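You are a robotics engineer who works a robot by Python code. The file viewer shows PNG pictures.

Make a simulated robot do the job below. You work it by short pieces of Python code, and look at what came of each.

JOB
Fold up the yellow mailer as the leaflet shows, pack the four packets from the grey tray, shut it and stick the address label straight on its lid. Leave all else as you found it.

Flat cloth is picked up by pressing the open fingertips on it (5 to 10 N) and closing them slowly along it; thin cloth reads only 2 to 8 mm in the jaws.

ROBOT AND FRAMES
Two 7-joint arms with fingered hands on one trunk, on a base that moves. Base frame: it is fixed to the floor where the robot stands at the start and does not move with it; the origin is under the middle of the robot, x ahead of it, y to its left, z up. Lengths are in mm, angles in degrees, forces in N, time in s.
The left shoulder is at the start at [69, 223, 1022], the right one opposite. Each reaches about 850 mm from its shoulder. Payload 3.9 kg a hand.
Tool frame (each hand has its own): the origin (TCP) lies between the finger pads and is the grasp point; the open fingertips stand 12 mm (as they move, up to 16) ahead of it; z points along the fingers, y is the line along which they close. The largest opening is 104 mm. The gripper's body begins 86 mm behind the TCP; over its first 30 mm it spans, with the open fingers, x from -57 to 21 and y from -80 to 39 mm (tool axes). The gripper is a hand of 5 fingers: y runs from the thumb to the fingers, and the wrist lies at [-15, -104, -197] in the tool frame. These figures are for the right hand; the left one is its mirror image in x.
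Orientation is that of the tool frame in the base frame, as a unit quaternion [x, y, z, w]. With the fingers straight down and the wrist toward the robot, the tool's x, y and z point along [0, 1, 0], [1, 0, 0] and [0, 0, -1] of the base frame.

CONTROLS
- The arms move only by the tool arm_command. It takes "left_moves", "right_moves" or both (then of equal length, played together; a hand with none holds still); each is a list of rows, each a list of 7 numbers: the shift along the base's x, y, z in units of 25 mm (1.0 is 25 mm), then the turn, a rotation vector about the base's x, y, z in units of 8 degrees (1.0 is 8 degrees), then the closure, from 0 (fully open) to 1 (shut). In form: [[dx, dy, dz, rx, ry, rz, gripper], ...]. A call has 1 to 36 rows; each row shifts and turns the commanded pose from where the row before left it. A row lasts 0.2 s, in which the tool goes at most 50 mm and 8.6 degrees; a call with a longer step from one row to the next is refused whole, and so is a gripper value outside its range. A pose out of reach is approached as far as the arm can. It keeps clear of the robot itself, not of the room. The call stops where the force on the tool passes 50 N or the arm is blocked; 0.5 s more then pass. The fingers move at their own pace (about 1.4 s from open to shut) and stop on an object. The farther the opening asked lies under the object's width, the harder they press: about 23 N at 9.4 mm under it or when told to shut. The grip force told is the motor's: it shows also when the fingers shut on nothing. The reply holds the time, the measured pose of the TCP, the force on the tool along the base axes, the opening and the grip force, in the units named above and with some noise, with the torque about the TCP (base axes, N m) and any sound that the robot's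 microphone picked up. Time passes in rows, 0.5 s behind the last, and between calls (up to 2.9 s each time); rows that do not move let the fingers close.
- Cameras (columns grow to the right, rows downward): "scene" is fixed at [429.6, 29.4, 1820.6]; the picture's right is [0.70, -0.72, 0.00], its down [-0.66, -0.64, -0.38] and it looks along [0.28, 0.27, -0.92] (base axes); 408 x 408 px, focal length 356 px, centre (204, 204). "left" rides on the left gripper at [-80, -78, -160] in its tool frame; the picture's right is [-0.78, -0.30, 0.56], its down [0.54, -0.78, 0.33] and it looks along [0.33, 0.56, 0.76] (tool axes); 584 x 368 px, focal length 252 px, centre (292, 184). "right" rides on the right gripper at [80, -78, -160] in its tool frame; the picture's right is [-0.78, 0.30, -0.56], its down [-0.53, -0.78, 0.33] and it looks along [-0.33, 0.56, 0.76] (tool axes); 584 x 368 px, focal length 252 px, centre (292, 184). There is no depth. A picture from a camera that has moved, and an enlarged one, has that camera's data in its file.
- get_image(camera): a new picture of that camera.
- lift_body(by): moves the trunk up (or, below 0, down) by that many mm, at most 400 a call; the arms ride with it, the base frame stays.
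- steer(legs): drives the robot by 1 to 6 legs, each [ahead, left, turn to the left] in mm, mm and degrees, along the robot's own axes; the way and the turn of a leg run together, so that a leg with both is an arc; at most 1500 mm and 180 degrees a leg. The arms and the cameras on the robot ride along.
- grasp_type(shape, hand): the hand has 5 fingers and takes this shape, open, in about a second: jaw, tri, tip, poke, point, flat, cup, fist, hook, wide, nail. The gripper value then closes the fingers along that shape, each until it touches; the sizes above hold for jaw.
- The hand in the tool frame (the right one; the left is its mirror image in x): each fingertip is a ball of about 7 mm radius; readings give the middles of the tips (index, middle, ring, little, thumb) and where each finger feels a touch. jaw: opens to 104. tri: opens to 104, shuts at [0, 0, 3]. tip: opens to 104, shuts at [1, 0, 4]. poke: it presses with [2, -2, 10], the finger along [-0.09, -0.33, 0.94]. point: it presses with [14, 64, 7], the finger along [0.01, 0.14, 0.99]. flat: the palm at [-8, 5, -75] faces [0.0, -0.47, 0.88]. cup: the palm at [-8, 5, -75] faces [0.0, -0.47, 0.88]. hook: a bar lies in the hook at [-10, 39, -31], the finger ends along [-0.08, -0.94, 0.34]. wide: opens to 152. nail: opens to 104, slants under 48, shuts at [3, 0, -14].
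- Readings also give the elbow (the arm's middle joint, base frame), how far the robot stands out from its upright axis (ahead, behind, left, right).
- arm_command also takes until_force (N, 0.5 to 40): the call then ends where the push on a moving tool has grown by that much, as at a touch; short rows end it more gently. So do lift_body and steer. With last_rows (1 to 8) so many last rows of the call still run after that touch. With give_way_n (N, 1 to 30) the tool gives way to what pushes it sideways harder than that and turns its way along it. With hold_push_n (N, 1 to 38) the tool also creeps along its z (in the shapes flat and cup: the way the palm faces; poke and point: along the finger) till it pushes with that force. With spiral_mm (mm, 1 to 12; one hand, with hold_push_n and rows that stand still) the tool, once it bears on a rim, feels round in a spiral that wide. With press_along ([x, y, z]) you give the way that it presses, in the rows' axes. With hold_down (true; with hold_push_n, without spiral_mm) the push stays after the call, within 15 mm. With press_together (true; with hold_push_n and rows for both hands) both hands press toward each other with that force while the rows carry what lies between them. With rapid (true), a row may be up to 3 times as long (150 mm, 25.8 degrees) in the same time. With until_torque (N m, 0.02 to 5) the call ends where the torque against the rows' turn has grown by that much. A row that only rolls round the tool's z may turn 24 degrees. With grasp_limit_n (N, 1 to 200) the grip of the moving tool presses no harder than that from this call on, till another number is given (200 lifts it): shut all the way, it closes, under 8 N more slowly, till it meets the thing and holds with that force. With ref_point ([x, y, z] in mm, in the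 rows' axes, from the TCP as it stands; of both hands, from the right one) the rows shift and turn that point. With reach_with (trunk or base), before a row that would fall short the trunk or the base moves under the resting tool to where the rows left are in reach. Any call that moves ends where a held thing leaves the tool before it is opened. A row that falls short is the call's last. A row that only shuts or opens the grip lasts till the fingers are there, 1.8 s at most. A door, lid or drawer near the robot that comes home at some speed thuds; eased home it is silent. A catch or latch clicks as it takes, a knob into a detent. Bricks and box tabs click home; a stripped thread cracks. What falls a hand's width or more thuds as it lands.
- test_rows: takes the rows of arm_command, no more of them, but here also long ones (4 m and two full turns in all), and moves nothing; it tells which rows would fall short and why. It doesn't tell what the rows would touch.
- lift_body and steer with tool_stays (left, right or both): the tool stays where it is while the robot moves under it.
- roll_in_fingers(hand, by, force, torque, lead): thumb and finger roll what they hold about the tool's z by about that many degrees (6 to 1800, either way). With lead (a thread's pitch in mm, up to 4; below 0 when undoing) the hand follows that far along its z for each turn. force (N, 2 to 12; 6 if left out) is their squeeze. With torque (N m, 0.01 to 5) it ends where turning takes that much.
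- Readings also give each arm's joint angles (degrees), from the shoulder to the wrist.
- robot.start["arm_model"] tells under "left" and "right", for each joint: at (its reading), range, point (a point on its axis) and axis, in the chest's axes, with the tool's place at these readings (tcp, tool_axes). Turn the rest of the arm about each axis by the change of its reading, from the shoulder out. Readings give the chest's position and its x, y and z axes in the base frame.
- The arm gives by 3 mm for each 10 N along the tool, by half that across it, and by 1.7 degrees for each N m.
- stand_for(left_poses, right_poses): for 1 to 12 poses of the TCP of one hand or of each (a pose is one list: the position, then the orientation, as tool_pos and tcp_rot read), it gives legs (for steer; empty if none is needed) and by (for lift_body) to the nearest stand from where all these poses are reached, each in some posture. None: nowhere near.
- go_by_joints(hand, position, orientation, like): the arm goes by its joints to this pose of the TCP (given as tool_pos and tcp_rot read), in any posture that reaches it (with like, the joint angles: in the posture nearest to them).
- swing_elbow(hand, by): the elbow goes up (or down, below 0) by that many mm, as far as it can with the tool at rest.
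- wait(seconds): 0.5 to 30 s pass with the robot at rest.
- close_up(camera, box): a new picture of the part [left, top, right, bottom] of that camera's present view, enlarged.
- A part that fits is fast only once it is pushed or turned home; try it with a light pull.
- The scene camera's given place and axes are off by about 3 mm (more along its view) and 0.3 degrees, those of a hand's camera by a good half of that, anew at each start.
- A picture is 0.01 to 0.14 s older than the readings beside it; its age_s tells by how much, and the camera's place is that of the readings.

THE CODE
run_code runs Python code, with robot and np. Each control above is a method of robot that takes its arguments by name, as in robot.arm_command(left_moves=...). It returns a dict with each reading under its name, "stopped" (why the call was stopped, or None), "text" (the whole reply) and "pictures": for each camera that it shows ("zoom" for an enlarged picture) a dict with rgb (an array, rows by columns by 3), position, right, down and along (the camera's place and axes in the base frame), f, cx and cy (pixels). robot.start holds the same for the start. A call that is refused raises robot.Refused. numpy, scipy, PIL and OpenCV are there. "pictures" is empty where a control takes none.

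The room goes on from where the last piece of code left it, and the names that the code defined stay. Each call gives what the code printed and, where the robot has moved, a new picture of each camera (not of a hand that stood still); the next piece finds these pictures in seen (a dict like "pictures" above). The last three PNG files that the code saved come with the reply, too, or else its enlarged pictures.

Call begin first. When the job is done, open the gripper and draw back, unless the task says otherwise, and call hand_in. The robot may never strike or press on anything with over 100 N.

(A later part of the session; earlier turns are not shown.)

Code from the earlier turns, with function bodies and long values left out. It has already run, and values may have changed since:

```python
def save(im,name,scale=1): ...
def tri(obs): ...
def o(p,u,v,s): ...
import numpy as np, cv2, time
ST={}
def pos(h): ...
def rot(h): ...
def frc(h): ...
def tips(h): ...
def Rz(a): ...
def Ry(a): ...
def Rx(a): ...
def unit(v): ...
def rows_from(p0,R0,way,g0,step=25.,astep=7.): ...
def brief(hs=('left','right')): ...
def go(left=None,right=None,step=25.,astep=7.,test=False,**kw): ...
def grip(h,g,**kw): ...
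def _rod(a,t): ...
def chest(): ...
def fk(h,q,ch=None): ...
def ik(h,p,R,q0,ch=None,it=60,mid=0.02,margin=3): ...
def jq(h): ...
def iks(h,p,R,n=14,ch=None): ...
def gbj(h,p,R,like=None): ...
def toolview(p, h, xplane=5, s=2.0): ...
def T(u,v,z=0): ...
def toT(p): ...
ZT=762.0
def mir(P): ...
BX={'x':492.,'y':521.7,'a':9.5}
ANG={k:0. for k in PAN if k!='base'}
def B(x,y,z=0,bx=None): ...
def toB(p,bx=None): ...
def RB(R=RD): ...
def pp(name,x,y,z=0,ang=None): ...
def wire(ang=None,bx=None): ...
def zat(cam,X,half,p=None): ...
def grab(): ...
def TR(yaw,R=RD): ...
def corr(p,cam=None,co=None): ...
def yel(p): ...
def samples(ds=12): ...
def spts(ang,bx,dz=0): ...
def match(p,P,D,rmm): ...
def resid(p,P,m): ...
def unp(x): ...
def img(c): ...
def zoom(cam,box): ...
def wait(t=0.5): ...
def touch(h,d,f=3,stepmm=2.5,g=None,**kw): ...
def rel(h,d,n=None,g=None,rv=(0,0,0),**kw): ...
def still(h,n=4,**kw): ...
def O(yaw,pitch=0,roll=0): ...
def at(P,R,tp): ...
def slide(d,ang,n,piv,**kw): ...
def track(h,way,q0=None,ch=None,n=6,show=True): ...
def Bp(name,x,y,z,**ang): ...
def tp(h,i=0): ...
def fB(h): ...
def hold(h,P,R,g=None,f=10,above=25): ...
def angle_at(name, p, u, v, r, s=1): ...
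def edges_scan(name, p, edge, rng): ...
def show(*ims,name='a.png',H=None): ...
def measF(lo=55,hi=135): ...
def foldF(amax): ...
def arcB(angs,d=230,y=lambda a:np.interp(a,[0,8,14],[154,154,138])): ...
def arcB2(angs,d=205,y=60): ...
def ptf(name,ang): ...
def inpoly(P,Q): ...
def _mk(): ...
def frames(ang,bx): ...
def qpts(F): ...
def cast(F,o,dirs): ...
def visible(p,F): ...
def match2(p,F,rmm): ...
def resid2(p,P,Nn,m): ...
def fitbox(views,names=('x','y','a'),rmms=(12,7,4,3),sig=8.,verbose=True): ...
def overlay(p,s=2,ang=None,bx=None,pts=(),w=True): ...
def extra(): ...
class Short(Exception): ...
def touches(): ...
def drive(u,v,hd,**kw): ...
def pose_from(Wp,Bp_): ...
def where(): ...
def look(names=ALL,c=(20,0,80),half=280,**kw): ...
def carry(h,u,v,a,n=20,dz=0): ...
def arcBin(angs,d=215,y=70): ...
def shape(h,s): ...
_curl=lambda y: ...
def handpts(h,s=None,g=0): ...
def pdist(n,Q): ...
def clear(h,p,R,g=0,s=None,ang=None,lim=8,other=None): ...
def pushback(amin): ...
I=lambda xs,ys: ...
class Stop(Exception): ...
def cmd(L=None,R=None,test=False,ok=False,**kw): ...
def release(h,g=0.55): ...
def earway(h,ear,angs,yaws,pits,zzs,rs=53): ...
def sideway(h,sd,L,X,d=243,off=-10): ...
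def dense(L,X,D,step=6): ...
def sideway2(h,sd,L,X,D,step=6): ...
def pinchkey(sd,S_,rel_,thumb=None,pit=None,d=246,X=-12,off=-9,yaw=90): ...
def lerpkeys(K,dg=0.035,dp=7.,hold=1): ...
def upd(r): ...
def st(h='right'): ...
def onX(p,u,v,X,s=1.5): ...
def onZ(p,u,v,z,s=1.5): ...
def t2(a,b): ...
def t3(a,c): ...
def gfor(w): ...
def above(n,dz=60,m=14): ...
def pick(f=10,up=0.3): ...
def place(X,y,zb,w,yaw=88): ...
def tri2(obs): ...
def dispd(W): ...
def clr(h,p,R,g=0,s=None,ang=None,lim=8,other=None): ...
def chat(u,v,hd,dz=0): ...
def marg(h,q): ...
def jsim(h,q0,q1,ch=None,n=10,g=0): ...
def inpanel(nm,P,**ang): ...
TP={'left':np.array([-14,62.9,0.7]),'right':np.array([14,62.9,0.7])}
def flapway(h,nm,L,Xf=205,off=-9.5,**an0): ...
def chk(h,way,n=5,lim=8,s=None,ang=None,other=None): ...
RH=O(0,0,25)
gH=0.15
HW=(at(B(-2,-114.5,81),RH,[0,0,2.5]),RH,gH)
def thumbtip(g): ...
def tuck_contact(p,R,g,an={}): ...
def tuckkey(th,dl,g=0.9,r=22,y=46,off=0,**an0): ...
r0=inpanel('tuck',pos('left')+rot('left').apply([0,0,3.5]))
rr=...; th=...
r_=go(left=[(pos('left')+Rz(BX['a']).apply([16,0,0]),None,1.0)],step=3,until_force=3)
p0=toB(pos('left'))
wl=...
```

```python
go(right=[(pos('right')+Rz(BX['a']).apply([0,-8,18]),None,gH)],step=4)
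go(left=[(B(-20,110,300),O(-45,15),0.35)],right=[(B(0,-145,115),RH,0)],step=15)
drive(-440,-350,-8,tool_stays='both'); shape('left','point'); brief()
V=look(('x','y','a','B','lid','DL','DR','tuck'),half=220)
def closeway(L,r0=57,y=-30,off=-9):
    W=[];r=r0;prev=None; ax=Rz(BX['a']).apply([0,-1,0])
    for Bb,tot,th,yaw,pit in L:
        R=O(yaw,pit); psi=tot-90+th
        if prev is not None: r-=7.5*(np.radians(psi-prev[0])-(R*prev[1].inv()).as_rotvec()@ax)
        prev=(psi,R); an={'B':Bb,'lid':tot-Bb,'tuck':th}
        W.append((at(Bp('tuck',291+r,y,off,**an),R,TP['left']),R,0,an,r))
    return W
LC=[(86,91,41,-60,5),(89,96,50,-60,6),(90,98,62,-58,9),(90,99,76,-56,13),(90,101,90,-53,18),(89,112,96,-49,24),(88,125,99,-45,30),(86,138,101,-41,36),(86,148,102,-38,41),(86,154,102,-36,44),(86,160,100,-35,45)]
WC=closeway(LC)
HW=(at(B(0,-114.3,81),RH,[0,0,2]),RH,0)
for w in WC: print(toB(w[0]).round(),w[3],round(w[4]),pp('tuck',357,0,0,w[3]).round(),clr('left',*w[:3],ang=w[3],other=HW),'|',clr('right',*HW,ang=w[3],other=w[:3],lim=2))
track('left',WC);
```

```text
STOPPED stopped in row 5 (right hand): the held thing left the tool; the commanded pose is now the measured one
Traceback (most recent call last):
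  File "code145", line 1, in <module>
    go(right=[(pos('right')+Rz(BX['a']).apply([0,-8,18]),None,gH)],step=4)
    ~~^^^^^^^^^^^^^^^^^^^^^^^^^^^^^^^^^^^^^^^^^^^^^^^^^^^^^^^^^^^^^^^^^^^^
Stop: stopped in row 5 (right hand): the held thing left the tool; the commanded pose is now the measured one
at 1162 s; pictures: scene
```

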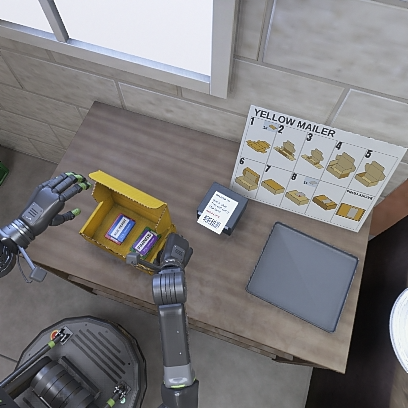

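```python
st('right')
go(right=[(B(0,-128,102),RH,0.15)],step=5)
go(left=[(B(-20,110,300),O(-45,15),0.35)],right=[(B(0,-145,115),RH,0)],step=15)
drive(-440,-350,-8,tool_stays='both'); shape('left','point'); brief()
V=look(('x','y','a','B','lid','DL','DR','tuck'),half=220)
def closeway(L,r0=57,y=-30,off=-9):
    W=[];r=r0;prev=None; ax=Rz(BX['a']).apply([0,-1,0])
    for Bb,tot,th,yaw,pit in L:
        R=O(yaw,pit); psi=tot-90+th
        if prev is not None: r-=7.5*(np.radians(psi-prev[0])-(R*prev[1].inv()).as_rotvec()@ax)
        prev=(psi,R); an={'B':Bb,'lid':tot-Bb,'tuck':th}
        W.append((at(Bp('tuck',291+r,y,off,**an),R,TP['left']),R,0,an,r))
    return W
LC=[(86,91,41,-60,5),(89,96,50,-60,6),(90,98,62,-58,9),(90,99,76,-56,13),(90,101,90,-53,18),(89,112,96,-49,24),(88,125,99,-45,30),(86,138,101,-41,36),(86,148,102,-38,41),(86,154,102,-36,44),(86,160,100,-35,45)]
WC=closeway(LC)
HW=(at(B(0,-114.3,81),RH,[0,0,2]),RH,0)
for w in WC: print(toB(w[0]).round(),w[3],round(w[4]),pp('tuck',357,0,0,w[3]).round(),clr('left',*w[:3],ang=w[3],other=HW),'|',clr('right',*HW,ang=w[3],other=w[:3],lim=2))
track('left',WC);
```

```text
F [ 0.1 -0.5  0.8] w 90.6 gf 5.9 tips [[32.6, -119.1, 79.0], [-7.4, -157.1, 134.0], [-8.3, -173.6, 133.3], [-46.8, -121.7, 80.1]]
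robot at [-441.9 -351. ] -8.0
left p [ 464.3  521.4 1063.3] F [-0.1 -0.3 -0.1] T [0.02, 0.02, -0.02] w 95.9 gf 0.1 J [ 84  50 -52  90  91 -68 -10]
right p [553.  282.  877.5] F [-0.3 -0.5 -0.4] T [-0.02, 0.01, 0.02] w 98.5 gf 0.0 J [ 57  22 -44  92  40 -73  54]
fit x=514.9(0.2) y=419.0(0.2) a=16.1(0.1) B=88.8(0.7) lid=0.4(1.2) DL=101.4(0.7) DR=91.7(0.6) tuck=43.6(0.8) [('scene', 247, 1.1), ('left', 243, 0.8), ('right', 118, 1.0)]
[ 26.  31. 260.] {'B': 86, 'lid': 5, 'tuck': 41} 57 [ 32.   0. 265.] tuck/index3:1 | DR/index3:-1 MR/thumb3:0 SR/thumb3:1 MR/index3:1 SR/index3:2 IR/index3:2
[  0.  31. 248.] {'B': 89, 'lid': 7, 'tuck': 50} 55 [  6.   0. 253.] tuck/index3:1 | DR/index3:-1 MR/thumb3:0 SR/thumb3:1 MR/index3:1 SR/index3:2 IR/index3:2
[-14.  30. 233.] {'B': 90, 'lid': 8, 'tuck': 62} 54 [ -8.   0. 238.] tuck/index3:1 | DR/index3:-1 MR/thumb3:0 SR/thumb3:1 MR/index3:1 SR/index3:2 IR/index3:2
[-22.  29. 215.] {'B': 90, 'lid': 9, 'tuck': 76} 52 [-14.   0. 220.] tuck/index3:1 | DR/index3:-1 MR/thumb3:0 SR/thumb3:1 MR/index3:1 SR/index3:2 IR/index3:2
[-29.  26. 194.] {'B': 90, 'lid': 11, 'tuck': 90} 50 [-18.   0. 201.] tuck/index3:1 | DR/index3:-1 MR/thumb3:0 SR/thumb3:1 MR/index3:1 SR/index3:2 IR/index3:2
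[-53.  23. 166.] {'B': 89, 'lid': 23, 'tuck': 96} 48 [-37.   0. 175.] tuck/index3:1 | DR/index3:-1 MR/thumb3:0 SR/thumb3:1 MR/index3:1 SR/index3:2 IR/index3:2
[-75.  19. 133.] {'B': 88, 'lid': 37, 'tuck': 99} 47 [-54.   0. 145.] tuck/index3:0 | DR/index3:-1 MR/thumb3:0 SR/thumb3:1 MR/index3:1 SR/index3:2 IR/index3:2
[-89.  14.  98.] {'B': 86, 'lid': 52, 'tuck': 101} 46 [-62.   0. 112.] tuck/index3:0 | DR/index3:-1 MR/thumb3:0 SR/thumb3:1 MR/index3:1 SR/index3:2 IR/index3:2
[-96.  11.  69.] {'B': 86, 'lid': 62, 'tuck': 102} 45 [-66.   0.  87.] tuck/index3:0 | DR/index3:-1 lid/index3:0 MR/thumb3:0 SR/thumb3:1 MR/index3:1 SR/index3:2
[-99.   8.  52.] {'B': 86, 'lid': 68, 'tuck': 102} 44 [-66.   0.  71.] tuck/index3:0 | DR/index3:-1 lid/index3:-1 MR/thumb3:0 SR/thumb3:1 MR/index3:1 SR/index3:2
[-101.    7.   36.] {'B': 86, 'lid': 74, 'tuck': 100} 44 [-68.   0.  57.] tuck/index3:0 F/index3:3 tuck/index2:8 | DR/index3:-1 lid/index3:-1 MR/thumb3:0 SR/thumb3:1 MR/index3:1 SR/index3:2
   ([88, 28, -54, 65, 90, -79, -29], np.float64(0.0), 1085)
   ([84, 33, -54, 75, 90, -76, -24], np.float64(0.0), 1070)
   ([80, 37, -53, 83, 89, -71, -20], np.float64(0.0), 1051)
   ([74, 40, -50, 89, 86, -66, -18], np.float64(0.0), 1028)
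   ([66, 43, -47, 95, 82, -59, -15], np.float64(0.0), 1002)
   ([55, 47, -44, 105, 75, -49, -8], np.float64(0.0), 972)
   ([43, 50, -42, 112, 63, -38, -1], np.float64(0.0), 946)
   ([31, 49, -39, 115, 48, -27, 6], np.float64(0.0), 917)
   ([22, 45, -36, 114, 36, -19, 11], np.float64(0.0), 889)
   ([17, 42, -34, 113, 28, -14, 13], np.float64(0.0), 871)
   ([14, 41, -34, 111, 23, -12, 16], np.float64(0.0), 862)
at 1175 s; pictures: scene, right, left, a.png
```

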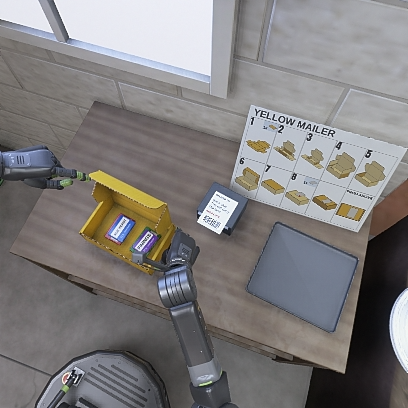

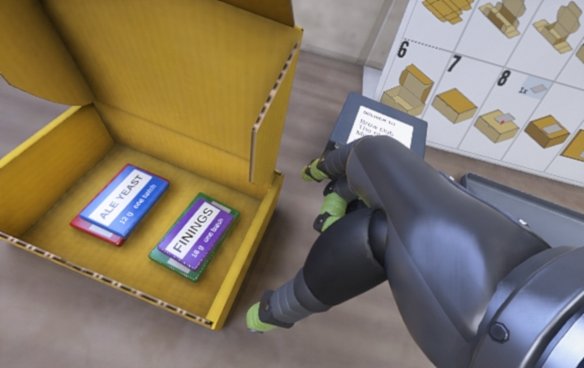

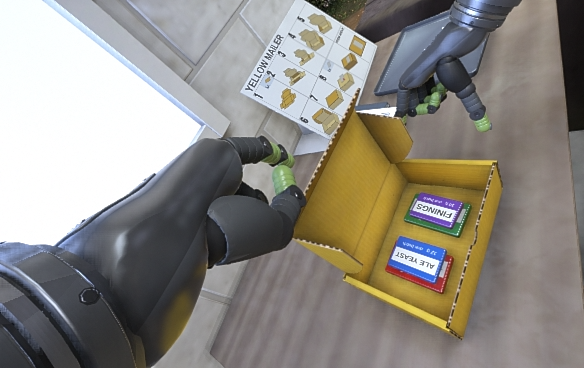

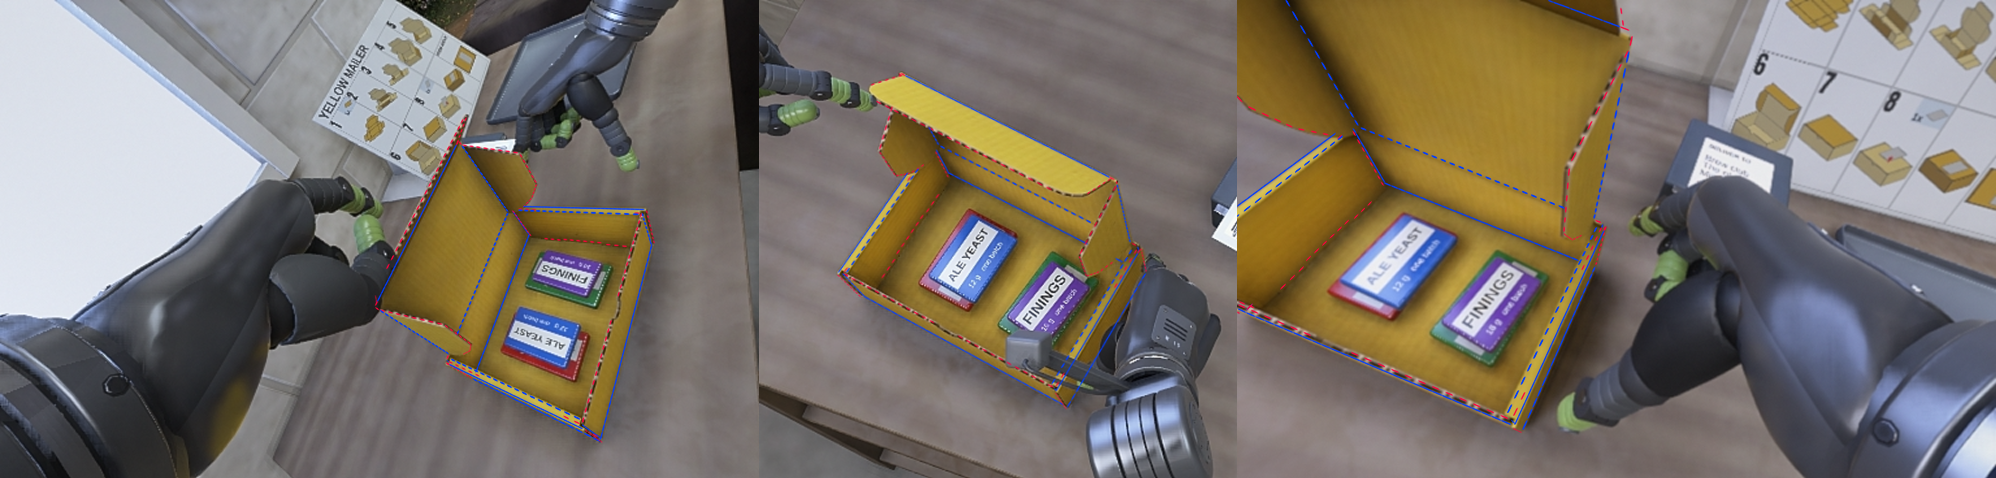

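```python
HW=(at(B(-2,-114.6,80),RH,[0,0,2]),RH,0)
w0=WC[0]; wl=[(w0[0]+Rz(BX['a']).apply([-20,20,45]),w0[1],0),(w0[0]+Rz(BX['a']).apply([6,0,14]),w0[1],0)]
chk('left',wl,lim=8)
go(left=wl,right=[(HW[0]+Rz(BX['a']).apply([0,-6,16]),RH,0),(HW[0]+[0,0,6],RH,0)],step=10); st('right')
q=zat('right',B(0,-112,73),70); 
save(overlay(q,1.6,pts=[np.r_[t[:2],ZT+73] for t in tips('right')[[0,4]]],w=False),'b1.png')
```

```text
left [  6.  51. 305.] []
  left [ 32.  31. 274.] []
F [ 0.3  0.  -0.3] w 98.5 gf 0.1 tips [[55.5, -113.9, 84.3], [-6.1, -144.0, 126.1], [-8.6, -161.0, 125.7], [-61.9, -116.2, 84.7]]
at 1178 s; pictures: scene, right, left, b1.png
```

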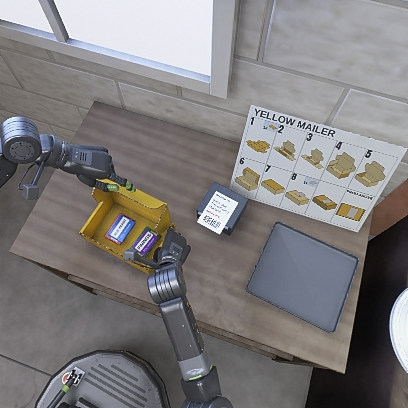

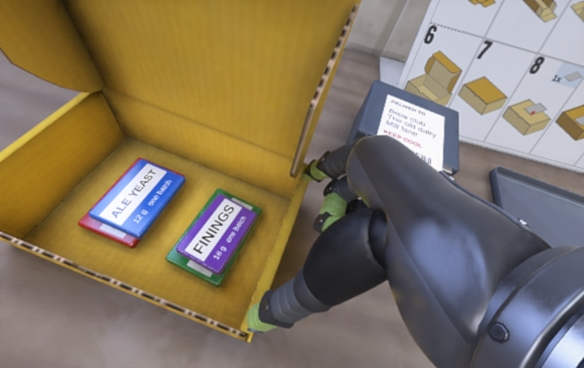

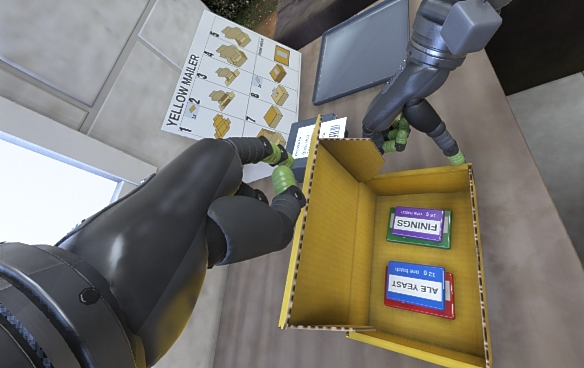

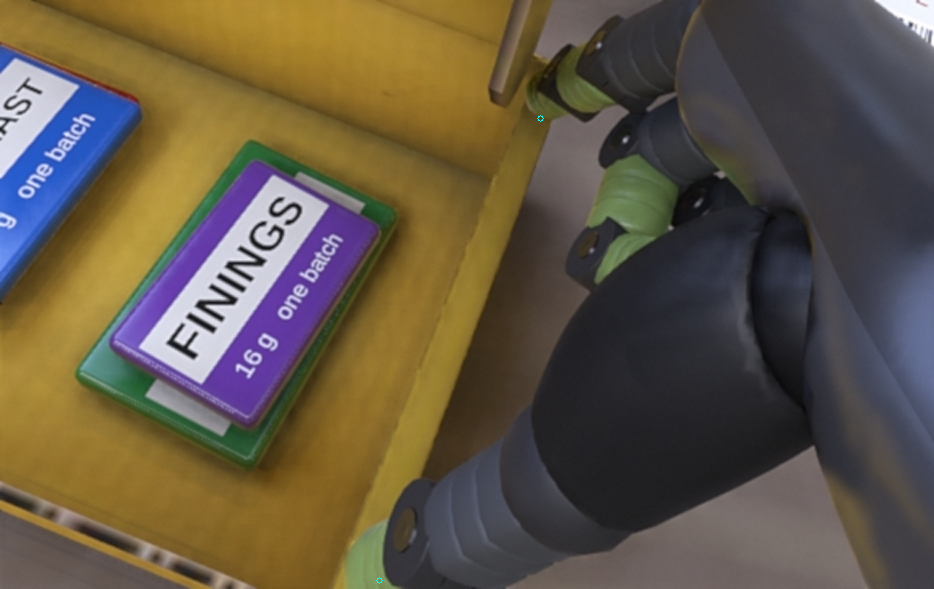

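```python
rel('right',Rz(BX['a']).apply([1,0.9,0]),n=2,rv=(0,0,-1.2)); st('right')
touch('right',[0,0,-12],3,stepmm=2)
still('right',6,hold_push_n=15,hold_down=True,press_along=[float(x) for x in unit(Rz(BX['a']).apply([0,-0.18,-1]))]); st('right')
for w in WC[:5]:
    r_=go(left=[w[:3]],step=4,astep=3,until_force=8); print(w[3],fB('left'),fB('right'),r_['stopped'])
    if r_['stopped']: break
ANG.update(w[3])
V=look(('x','y','a','lid','DL','DR','tuck'),half=220); print(inpanel('tuck',tips('left')[0])); st('right')
```

```text
F [ 1.   0.1 -0.3] w 98.5 gf 0.0 tips [[56.6, -113.8, 84.4], [-6.0, -142.4, 125.8], [-8.9, -159.4, 125.3], [-60.8, -113.2, 84.2]]
F [-3.6 -0.8 14.9] w 96.3 gf 0.0 tips [[57.7, -111.8, 77.3], [-6.4, -142.2, 118.3], [-9.2, -159.2, 117.7], [-62.0, -111.5, 79.7]]
{'B': 86, 'lid': 5, 'tuck': 41} [-0.7  0.3  0. ] [-0.3 -0.2 16.1] None
{'B': 89, 'lid': 7, 'tuck': 50} [0.3 0.2 1. ] [ 3.6 -0.5 15.5] None
{'B': 90, 'lid': 8, 'tuck': 62} [-0.1 -0.9  1.9] [ 2.2 -1.1 15.9] None
{'B': 90, 'lid': 9, 'tuck': 76} [-0.5  0.6  3.9] [ 2.3 -0.6 14.8] None
{'B': 90, 'lid': 11, 'tuck': 90} [-1.   1.4  3.6] [ 3.  -0.7 14.7] None
fit x=515.7(0.2) y=419.5(0.3) a=16.4(0.1) lid=9.4(0.2) DL=101.7(1.6) DR=90.9(1.0) tuck=90.0(1.0) [('scene', 132, 0.9), ('left', 140, 1.0), ('right', 61, 0.9)]
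[344.5 -29.6  -7.2]
F [ 3.  -0.7 14.7] w 92.1 gf 0.1 tips [[55.0, -113.9, 76.3], [-6.1, -143.9, 117.1], [-9.1, -160.8, 116.5], [-59.4, -111.6, 77.7]]
at 1191 s; pictures: scene, right, left, a.png
```

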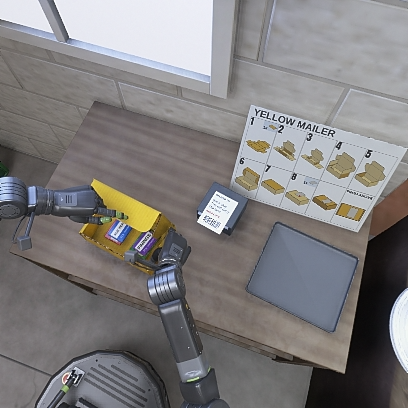

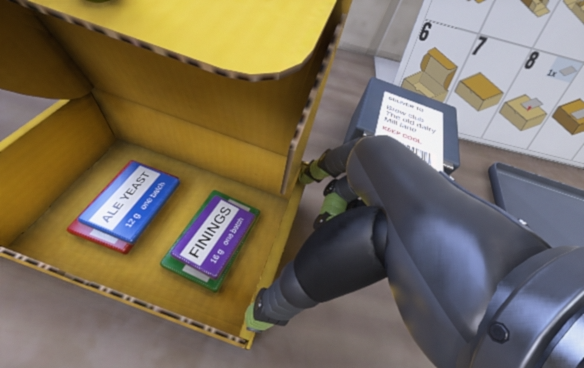

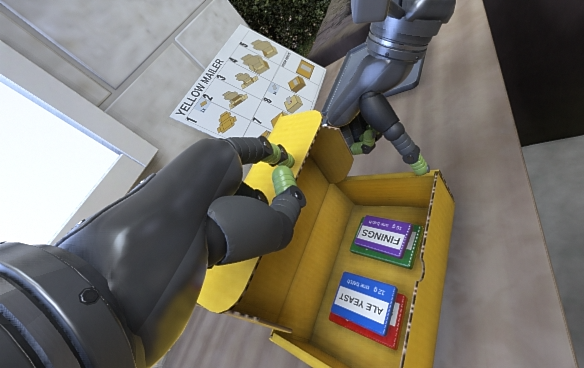

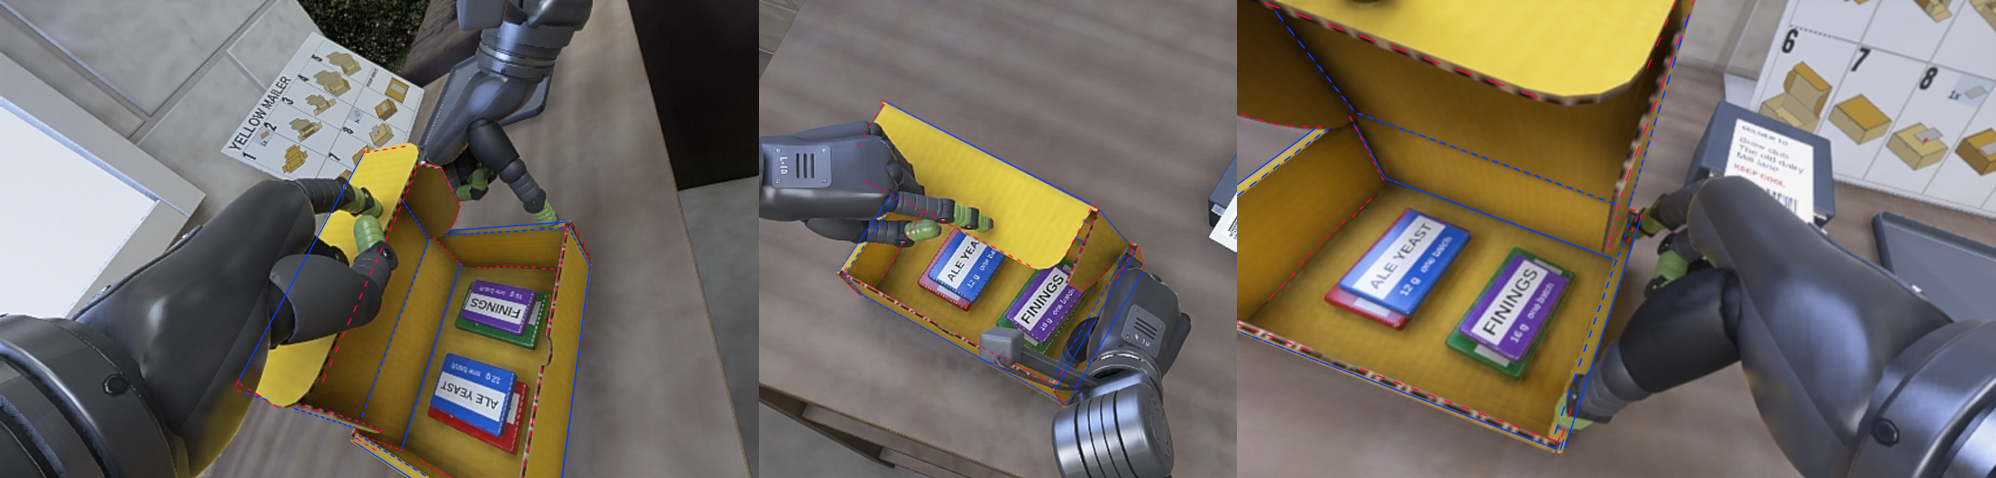

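```python
WC=closeway(LC[4:],r0=53.5,off=-8)
for w in WC[1:5]:
    r_=go(left=[w[:3]],step=4,astep=3,until_force=6); print(w[3],round(w[4]),fB('left'),fB('right'),r_['stopped'])
    if r_['stopped']: break
ANG.update(w[3])
V=look(('x','y','a','B','lid','DL','tuck','F'),half=180); print(inpanel('tuck',tips('left')[0]),pp('tuck',357,0,0),pp('F',-145,0,0)); st('right')
```

```text
{'B': 89, 'lid': 23, 'tuck': 96} 52 [-0.3  1.1  2.5] [ 3.3 -0.5 15.9] None
{'B': 88, 'lid': 37, 'tuck': 99} 50 [-0.1  0.1  3.2] [ 3.3 -0.9 14.5] None
{'B': 86, 'lid': 52, 'tuck': 101} 49 [ 0.8 -0.   0.1] [ 1.9 -0.6 15.7] None
{'B': 86, 'lid': 62, 'tuck': 102} 48 [ 0.2 -0.1 -0.6] [ 3.2 -1.4 15.2] None
fit x=515.9(0.4) y=419.4(0.4) a=15.4(0.2) B=80.3(0.5) lid=78.0(0.7) DL=101.2(16.0) tuck=101.6(5.2) F=90.5(0.8) [('scene', 99, 1.1), ('left', 69, 1.4), ('right', 20, 0.9)]
[311.1 -31.1 -16.8] [-59.1   0.   59.6] [-73.4   0.   70.5]
F [ 3.3 -1.3 15.2] w 90.7 gf 0.1 tips [[55.9, -113.7, 77.5], [-3.8, -144.0, 117.5], [-6.5, -161.0, 116.9], [-56.0, -114.2, 76.6]]
at 1205 s; pictures: scene, left, a.png
```

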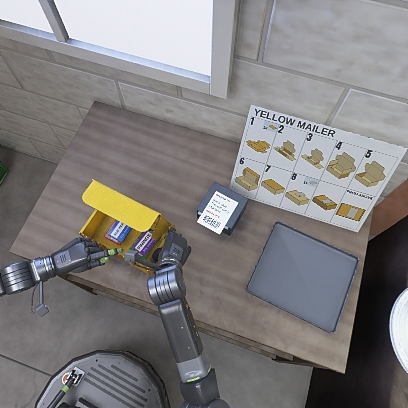

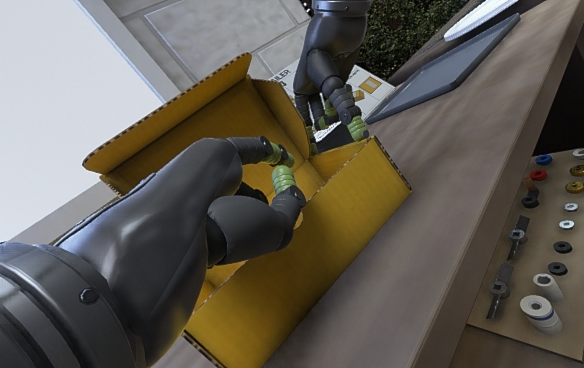

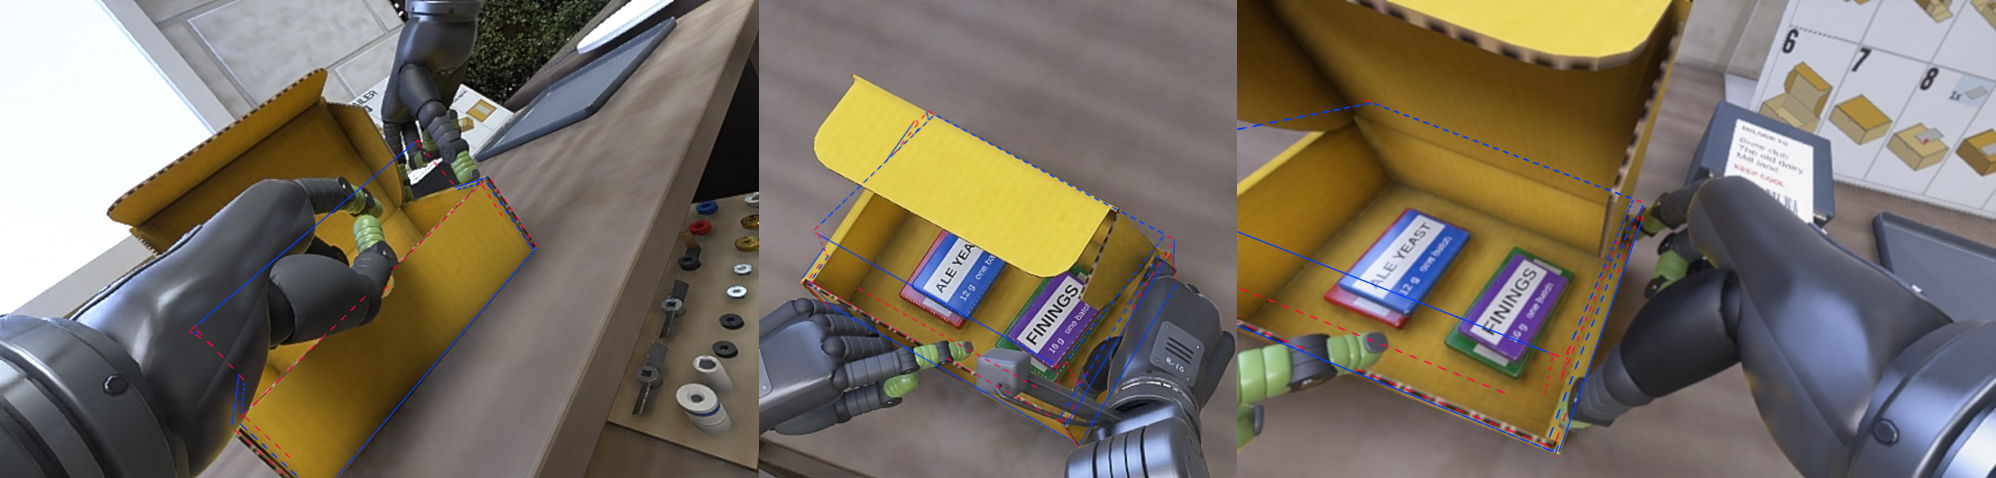

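```python
BX.update(x=515.7,y=419.5,a=16.3); ANG.update(B=89,lid=26,tuck=68,DL=101,DR=91,F=91)
V=[zat('scene',B(20,0,80),220),img('left'),img('right')]
fitbox(V,('lid','tuck'),rmms=(25,15,8,4)); fitbox(V,('x','y','a','lid','tuck','DL','DR','F'))
show(overlay(V[1],1.3),overlay(V[0],1.3),overlay(V[2],1.3))
wl=[(B(-130,40,130),O(-40,35),0),(B(-110,60,230),O(-50,15),0)]
chk('left',wl,lim=12)
```

```text
fit lid=12.3(0.1) tuck=75.5(0.4) [('scene', 111, 1.0), ('left', 130, 1.0), ('right', 57, 1.3)]
fit x=515.2(0.4) y=419.5(0.3) a=16.0(0.2) lid=12.1(0.2) tuck=75.8(0.4) DL=99.6(13.6) DR=90.6(0.8) F=99.0(1.7) [('scene', 118, 0.9), ('left', 131, 1.0), ('right', 61, 1.5)]
  left [-130.   40.  130.] []
  left [-110.   60.  230.] []
at 1207 s; pictures: a.png
```

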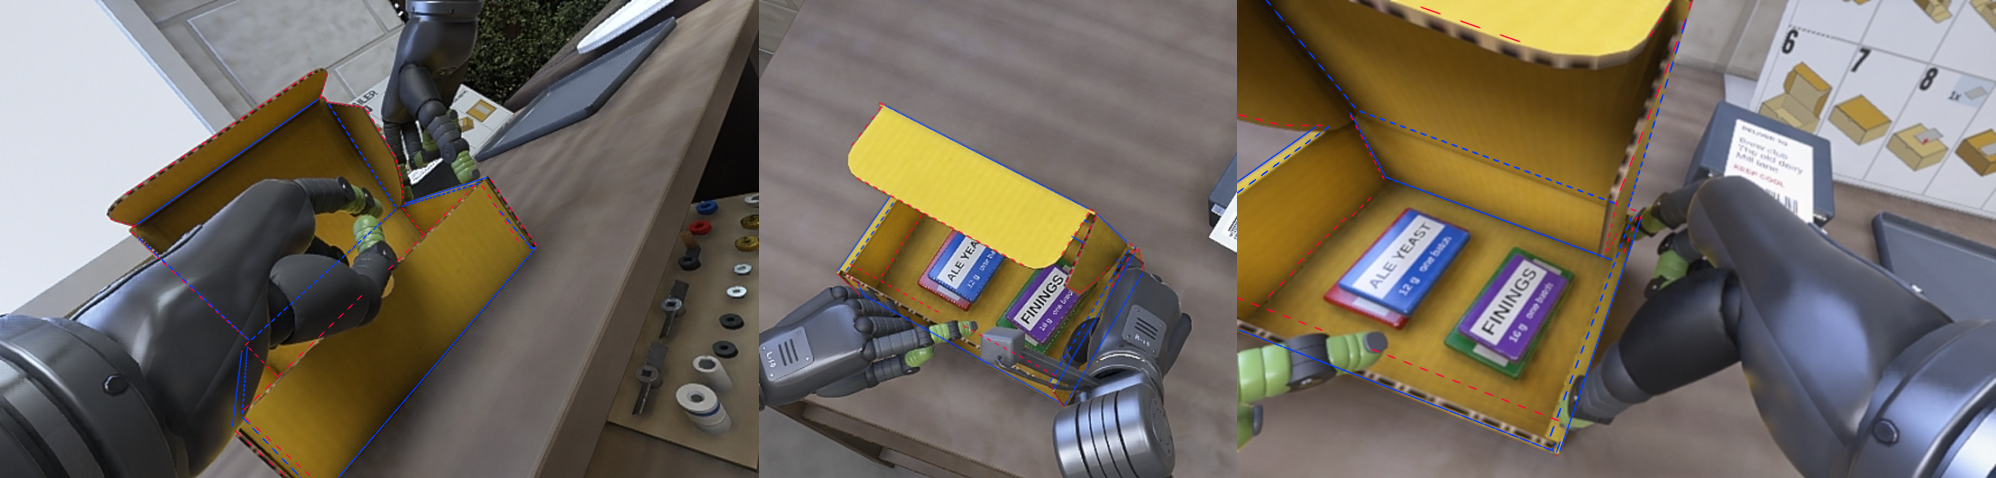

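```python
ANG['F']=91
print(ST.get('right_touch'), toB(tips('right')).round(1))
q1=zat('right',B(55,-108,80),28); q2=zat('left',B(50,-108,85),45); q3=zat('scene',B(50,-108,90),90)
show(overlay(q1,1.5,w=False),overlay(q2,1.5,w=False),name='b1.png'); save(overlay(q3,1.5,w=False),'b2.png')
```

```text
[[-1.6, 58.1, 8.6], None, None, None, [0.1, -58.6, 5.7]] [[  55.5 -114.5   77.5]
 [  -4.6 -144.3  117.5]
 [  -7.4 -161.3  116.9]
 [  -7.5 -174.7  117.7]
 [ -56.5 -114.    76.6]]
at 1210 s; pictures: b1.png, b2.png
```

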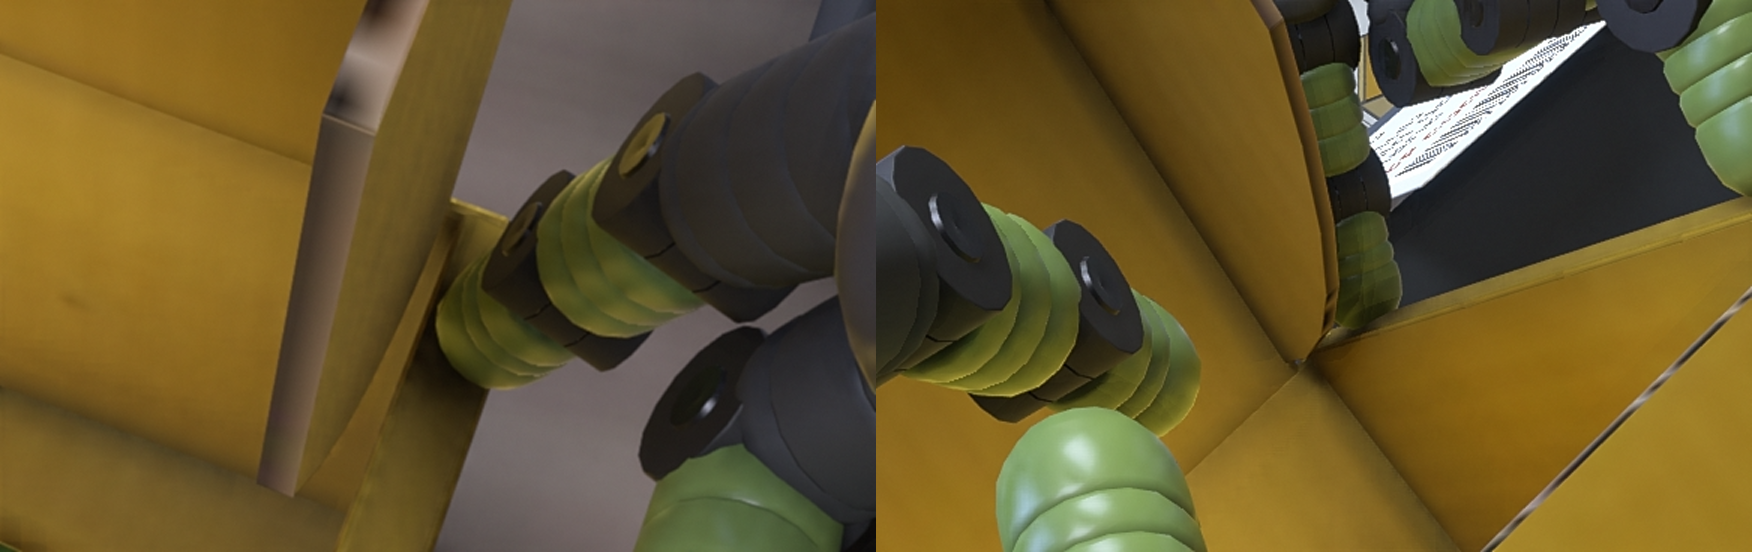

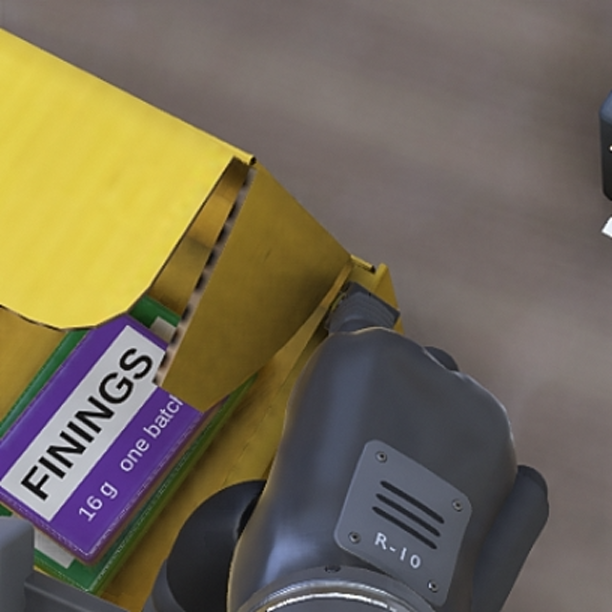

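```python
def lidway(L,h=118,y=-20,off=-9):
    W=[]
    for Bb,tot,yaw,pit in L:
        R=O(yaw,pit); an={'B':Bb,'lid':tot-Bb}
        W.append((at(Bp('lid',147+h,y,off,**an),R,TP['left']),R,0,an))
    return W
WD=lidway([(89,96,-85,10),(90,102,-85,10),(90,110,-85,10),(90,118,-82,10),(90,126,-78,10),(90,135,-74,10),(90,145,-68,12),(90,155,-62,14),(90,163,-56,16),(90,168,-52,18)])
for w in WD: print(toB(w[0]).round(),w[3],clr('left',*w[:3],ang=w[3]),'|',clr('right',pos('right'),rot('right'),0,ang=w[3],other=w[:3],lim=3))
wl=[(B(-130,40,130),O(-40,35),0),(B(-110,60,240),O(-55,15),0),(WD[0][0]+[0,0,60],WD[0][1],0),WD[0][:3]]
chk('left',wl,lim=12); track('left',wl+WD);
```

```text
[ 80.  43. 181.] {'B': 89, 'lid': 7} lid/thumb2:-7 tuck/thumb2:-7 lid/thumb3:-5 tuck/thumb3:-4 lid/thenar:0 tuck/thenar:0 | MR/thumb3:-5 SR/thumb3:-5 IR/thumb3:-3 MR/index3:-2 SR/index3:-2 EFR/thumb3:-1
[ 67.  43. 180.] {'B': 90, 'lid': 12} lid/thumb2:-4 tuck/thumb2:-4 lid/thumb3:-3 tuck/thumb3:-2 lid/index3:0 lid/thenar:2 | MR/thumb3:-5 SR/thumb3:-5 IR/thumb3:-3 MR/index3:-2 SR/index3:-2 EFR/thumb3:-1
[ 51.  43. 176.] {'B': 90, 'lid': 20} lid/thumb2:-1 tuck/thumb2:-1 lid/thumb3:0 lid/index3:1 tuck/thumb3:1 lid/thenar:5 | MR/thumb3:-5 SR/thumb3:-5 IR/thumb3:-3 MR/index3:-2 SR/index3:-2 EFR/thumb3:-1
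[ 32.  43. 171.] {'B': 90, 'lid': 28} lid/thumb2:0 tuck/thumb2:0 lid/index3:1 lid/thumb3:2 tuck/thumb3:2 tuck/thenar:7 | MR/thumb3:-5 SR/thumb3:-5 IR/thumb3:-3 MR/index3:-2 SR/index3:-2 EFR/thumb3:-1
[ 13.  44. 163.] {'B': 90, 'lid': 36} lid/thumb2:1 tuck/thumb2:1 lid/index3:1 lid/thumb3:2 tuck/thumb3:2 | MR/thumb3:-5 SR/thumb3:-5 IR/thumb3:-3 MR/index3:-2 SR/index3:-2 EFR/thumb3:-1
[ -7.  44. 152.] {'B': 90, 'lid': 45} lid/index3:1 tuck/thumb2:3 lid/thumb2:3 tuck/thumb3:4 lid/thumb3:4 | MR/thumb3:-5 SR/thumb3:-5 IR/thumb3:-3 MR/index3:-2 SR/index3:-2 EFR/thumb3:-1
[-28.  42. 135.] {'B': 90, 'lid': 55} lid/index3:1 lid/thumb2:3 tuck/thumb2:3 lid/thumb3:5 tuck/thumb3:5 | MR/thumb3:-5 SR/thumb3:-5 IR/thumb3:-3 MR/index3:-2 SR/index3:-2 EFR/thumb3:-1
[-46.  41. 116.] {'B': 90, 'lid': 65} lid/index3:1 tuck/thumb2:5 lid/thumb2:5 tuck/thumb3:7 lid/thumb3:7 | MR/thumb3:-5 SR/thumb3:-5 IR/thumb3:-3 MR/index3:-2 SR/index3:-2 EFR/thumb3:-1
[-59.  38.  99.] {'B': 90, 'lid': 73} lid/index3:1 lid/middle2:6 tuck/middle2:6 lid/middle3:7 tuck/middle3:7 lid/thumb2:8 | MR/thumb3:-5 SR/thumb3:-5 IR/thumb3:-3 MR/index3:-2 SR/index3:-2 EFR/thumb3:-1
[-65.  36.  87.] {'B': 90, 'lid': 78} lid/index3:2 tuck/middle2:5 lid/middle2:5 tuck/middle3:6 lid/middle3:6 | MR/thumb3:-5 SR/thumb3:-5 IR/thumb3:-3 MR/index3:-2 SR/index3:-2 EFR/thumb3:-1
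  left [-130.   40.  130.] []
  left [-110.   60.  240.] []
  left [ 80.  43. 241.] []
  left [ 80.  43. 181.] ['tuck/thumb2:10 lid/thumb2:10 tuck/thumb3:11 lid/thumb3:11', 'lid/thumb2:6 tuck/thumb2:6 lid/thumb3:7 tuck/thumb3:8 tuck/thenar:8 lid/thenar:8']
   ([31, 61, -39, 125, 45, -26, 19], np.float64(0.0), 965)
   ([69, 55, -46, 110, 91, -64, -9], np.float64(0.0), 1037)
   ([102, 4, -44, 7, 89, -93, -89], np.float64(58.9), 1167)
   ([101, 2, -28, 5, 73, -89, -97], np.float64(166.2), 1165)
   ([106, -1, -32, 5, 77, -87, -103], np.float64(182.8), 1189)
   ([91, 8, -27, 11, 75, -92, -85], np.float64(45.5), 1106)
   ([86, 11, -29, 23, 78, -94, -79], np.float64(5.3), 1077)
   ([79, 20, -42, 44, 92, -88, -67], np.float64(0.0), 1042)
   ([75, 27, -45, 58, 95, -82, -57], np.float64(0.0), 1022)
   ([71, 32, -46, 69, 94, -77, -50], np.float64(0.0), 1006)
   ([64, 37, -45, 80, 91, -70, -41], np.float64(0.0), 984)
   ([57, 41, -44, 89, 87, -63, -33], np.float64(0.0), 965)
   ([51, 43, -43, 97, 81, -56, -25], np.float64(0.0), 952)
   ([47, 45, -42, 100, 76, -51, -19], np.float64(0.0), 943)
at 1210 s; pictures: none, as the robot has not moved
```

```python
WD=lidway([(89,96,-55,-5),(90,102,-55,-5),(90,110,-55,-3),(90,118,-55,0),(90,126,-55,0),(90,135,-55,3),(90,145,-55,5),(90,155,-55,8),(90,163,-52,10),(90,168,-50,12)],h=129,y=-10)
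for w in WD: print(toB(w[0]).round(),w[3],clr('left',*w[:3],ang=w[3]))
wl=[(B(-130,40,130),O(-40,35),0),(B(-110,60,240),O(-55,15),0),(WD[0][0]+[0,0,55],WD[0][1],0),WD[0][:3]]
chk('left',wl,lim=12); track('left',wl+WD[::3]);
```

```text
[ 46.  49. 208.] {'B': 89, 'lid': 7} lid/index3:1 lid/index2:4 tuck/index2:4 tuck/index3:5 tuck/thumb3:5 tuck/thumb2:7
[ 32.  49. 207.] {'B': 90, 'lid': 12} lid/index3:1 lid/index2:5 tuck/index2:6 tuck/index3:7 tuck/thumb3:8
[ 14.  49. 201.] {'B': 90, 'lid': 20} lid/index3:1 lid/index2:7 tuck/index2:7
[ -3.  50. 191.] {'B': 90, 'lid': 28} lid/index3:1
[-19.  50. 183.] {'B': 90, 'lid': 36} lid/index3:1
[-35.  50. 167.] {'B': 90, 'lid': 45} lid/index3:1
[-51.  49. 149.] {'B': 90, 'lid': 55} lid/index3:1
[-63.  49. 127.] {'B': 90, 'lid': 65} lid/index3:1
[-74.  48. 109.] {'B': 90, 'lid': 73} lid/index3:1
[-79.  46.  96.] {'B': 90, 'lid': 78} lid/index3:1
  left [-130.   40.  130.] []
  left [-110.   60.  240.] []
  left [ 46.  49. 263.] []
  left [ 46.  49. 208.] ['tuck/thumb3:9 lid/thumb3:9 tuck/thumb2:11 lid/thumb2:12']
   ([31, 61, -39, 125, 45, -26, 19], np.float64(0.0), 965)
   ([69, 55, -46, 110, 91, -64, -9], np.float64(0.0), 1037)
   ([95, 21, -59, 50, 86, -85, -30], np.float64(0.0), 1121)
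   ([88, 23, -58, 54, 83, -81, -30], np.float64(0.0), 1085)
   ([88, 23, -58, 54, 82, -81, -30], np.float64(0.0), 1085)
   ([81, 35, -58, 77, 85, -75, -20], np.float64(0.0), 1054)
   ([70, 44, -55, 93, 83, -66, -16], np.float64(0.0), 1017)
   ([55, 49, -51, 104, 74, -53, -10], np.float64(0.0), 975)
at 1210 s; pictures: none, as the robot has not moved
```

```python
go(left=wl[:3],step=18); go(left=wl[3:],step=6,until_force=3); st('left')
for w in WD[1:6]:
    r_=go(left=[w[:3]],step=4,astep=3,until_force=5); F=fB('left'); P=toB(tips('left')[0]); print(w[3],F,'M',round(F[0]*(P[2]-73)-F[2]*(P[0]-74)),fB('right'),r_['stopped'])
    if r_['stopped']: break
ANG.update(w[3])
V=look(('x','y','a','lid','DL','tuck'),half=200); print(inpanel('lid',tips('left')[0])); st('right')
```

```text
F [ 0.   0.7 -0.1] w 96.2 gf 0.1 tips [[70.4, -9.7, 202.8], [52.9, 58.0, 266.2], [64.6, 67.4, 272.5], [49.5, 13.7, 233.1]]
{'B': 90, 'lid': 12} [-0.6 -0.4 -0.2] M -87 [ 0.5 -3.  17.1] None
{'B': 90, 'lid': 20} [0.2 0.5 1. ] M 66 [ 0.1 -4.4 16.2] None
{'B': 90, 'lid': 28} [ 1.7  0.4 -0.7] M 160 [ 0.4 -4.6 16.8] None
{'B': 90, 'lid': 36} [ 1.9 -0.6 -0.3] M 192 [-1.3 -4.4 15.9] None
{'B': 90, 'lid': 45} [ 1.2 -1.4  1.8] M 266 [ 0.6 -4.  16.6] None
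fit x=513.6(0.2) y=420.0(0.4) a=15.9(0.1) lid=43.8(0.3) DL=98.5(7.8) tuck=77.1(1.0) [('scene', 137, 1.6), ('left', 170, 0.9), ('right', 75, 1.2)]
[275.2 -11.1  -7.6]
F [ 0.6 -4.  16.6] w 88.3 gf 0.1 tips [[55.0, -116.2, 76.2], [-3.2, -146.4, 119.1], [-6.0, -163.4, 118.6], [-55.8, -117.1, 78.0]]
at 1229 s; pictures: scene, left, a.png
```

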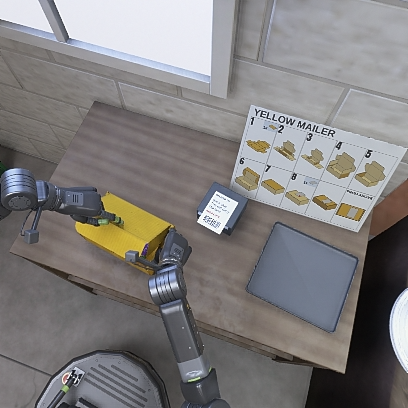

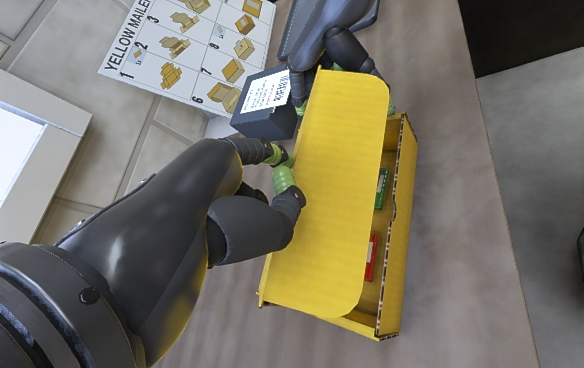

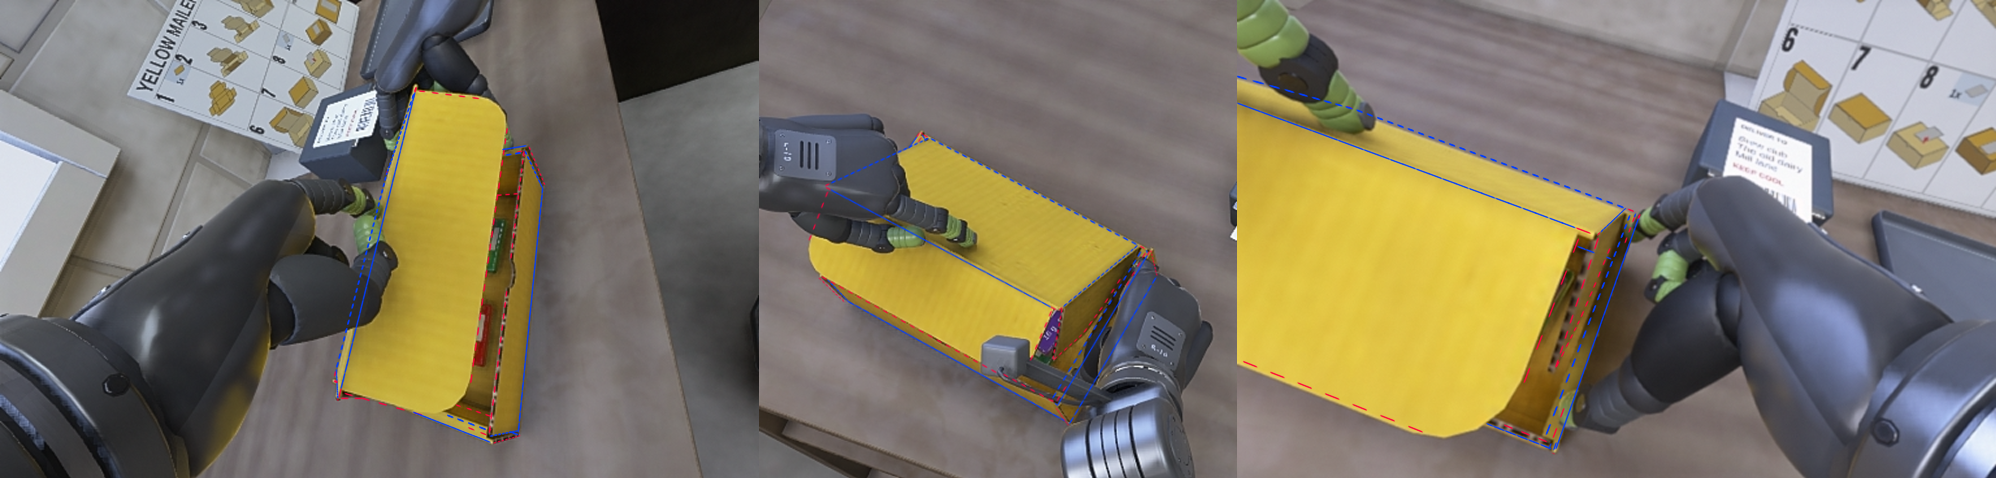

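```python
for w in WD[6:]:
    r_=go(left=[w[:3]],step=5,astep=3,until_force=5); F=fB('left'); P=toB(tips('left')[0]); print(w[3],F,'M',round(F[0]*(P[2]-73)-F[2]*(P[0]-74)),fB('right'),r_['stopped'])
    if r_['stopped']: break
ANG.update(w[3])
go(right=[(pos('right')+Rz(BX['a']).apply([0,-3,16]),None,0)],step=4,ok=True)
go(right=[(B(-10,-160,125),O(10,10,20),0)],step=10)
V=look(('x','y','a','B','lid','tuck'),half=200); print(inpanel('lid',tips('left')[0])); st('left')
```

```text
{'B': 90, 'lid': 55} [ 0.8 -1.1  0.4] M 108 [ 0.3 -3.9 16.6] None
{'B': 90, 'lid': 65} [ 1.  -0.6  1.3] M 205 [-0.5 -4.3 16.9] None
{'B': 90, 'lid': 73} [0.  1.6 1. ] M 121 [-0.1 -3.8 15.5] None
{'B': 90, 'lid': 78} [ 0.2 -0.2  0.9] M 117 [ 0.1 -4.5 15.1] None
fit x=516.4(0.3) y=420.8(0.2) a=15.9(0.1) B=92.3(0.3) lid=74.6(0.4) tuck=75.3(0.4) [('scene', 148, 0.9), ('left', 180, 1.0), ('right', 145, 1.2)]
[275.3 -11.5  -8.2]
F [ 0.3 -0.3  0.2] w 96.1 gf 0.2 tips [[-52.0, -11.5, 109.5], [-84.8, 65.7, 150.1], [-75.2, 77.4, 155.9], [-79.0, 15.1, 128.3]]
at 1242 s; pictures: scene, right, left, a.png
```

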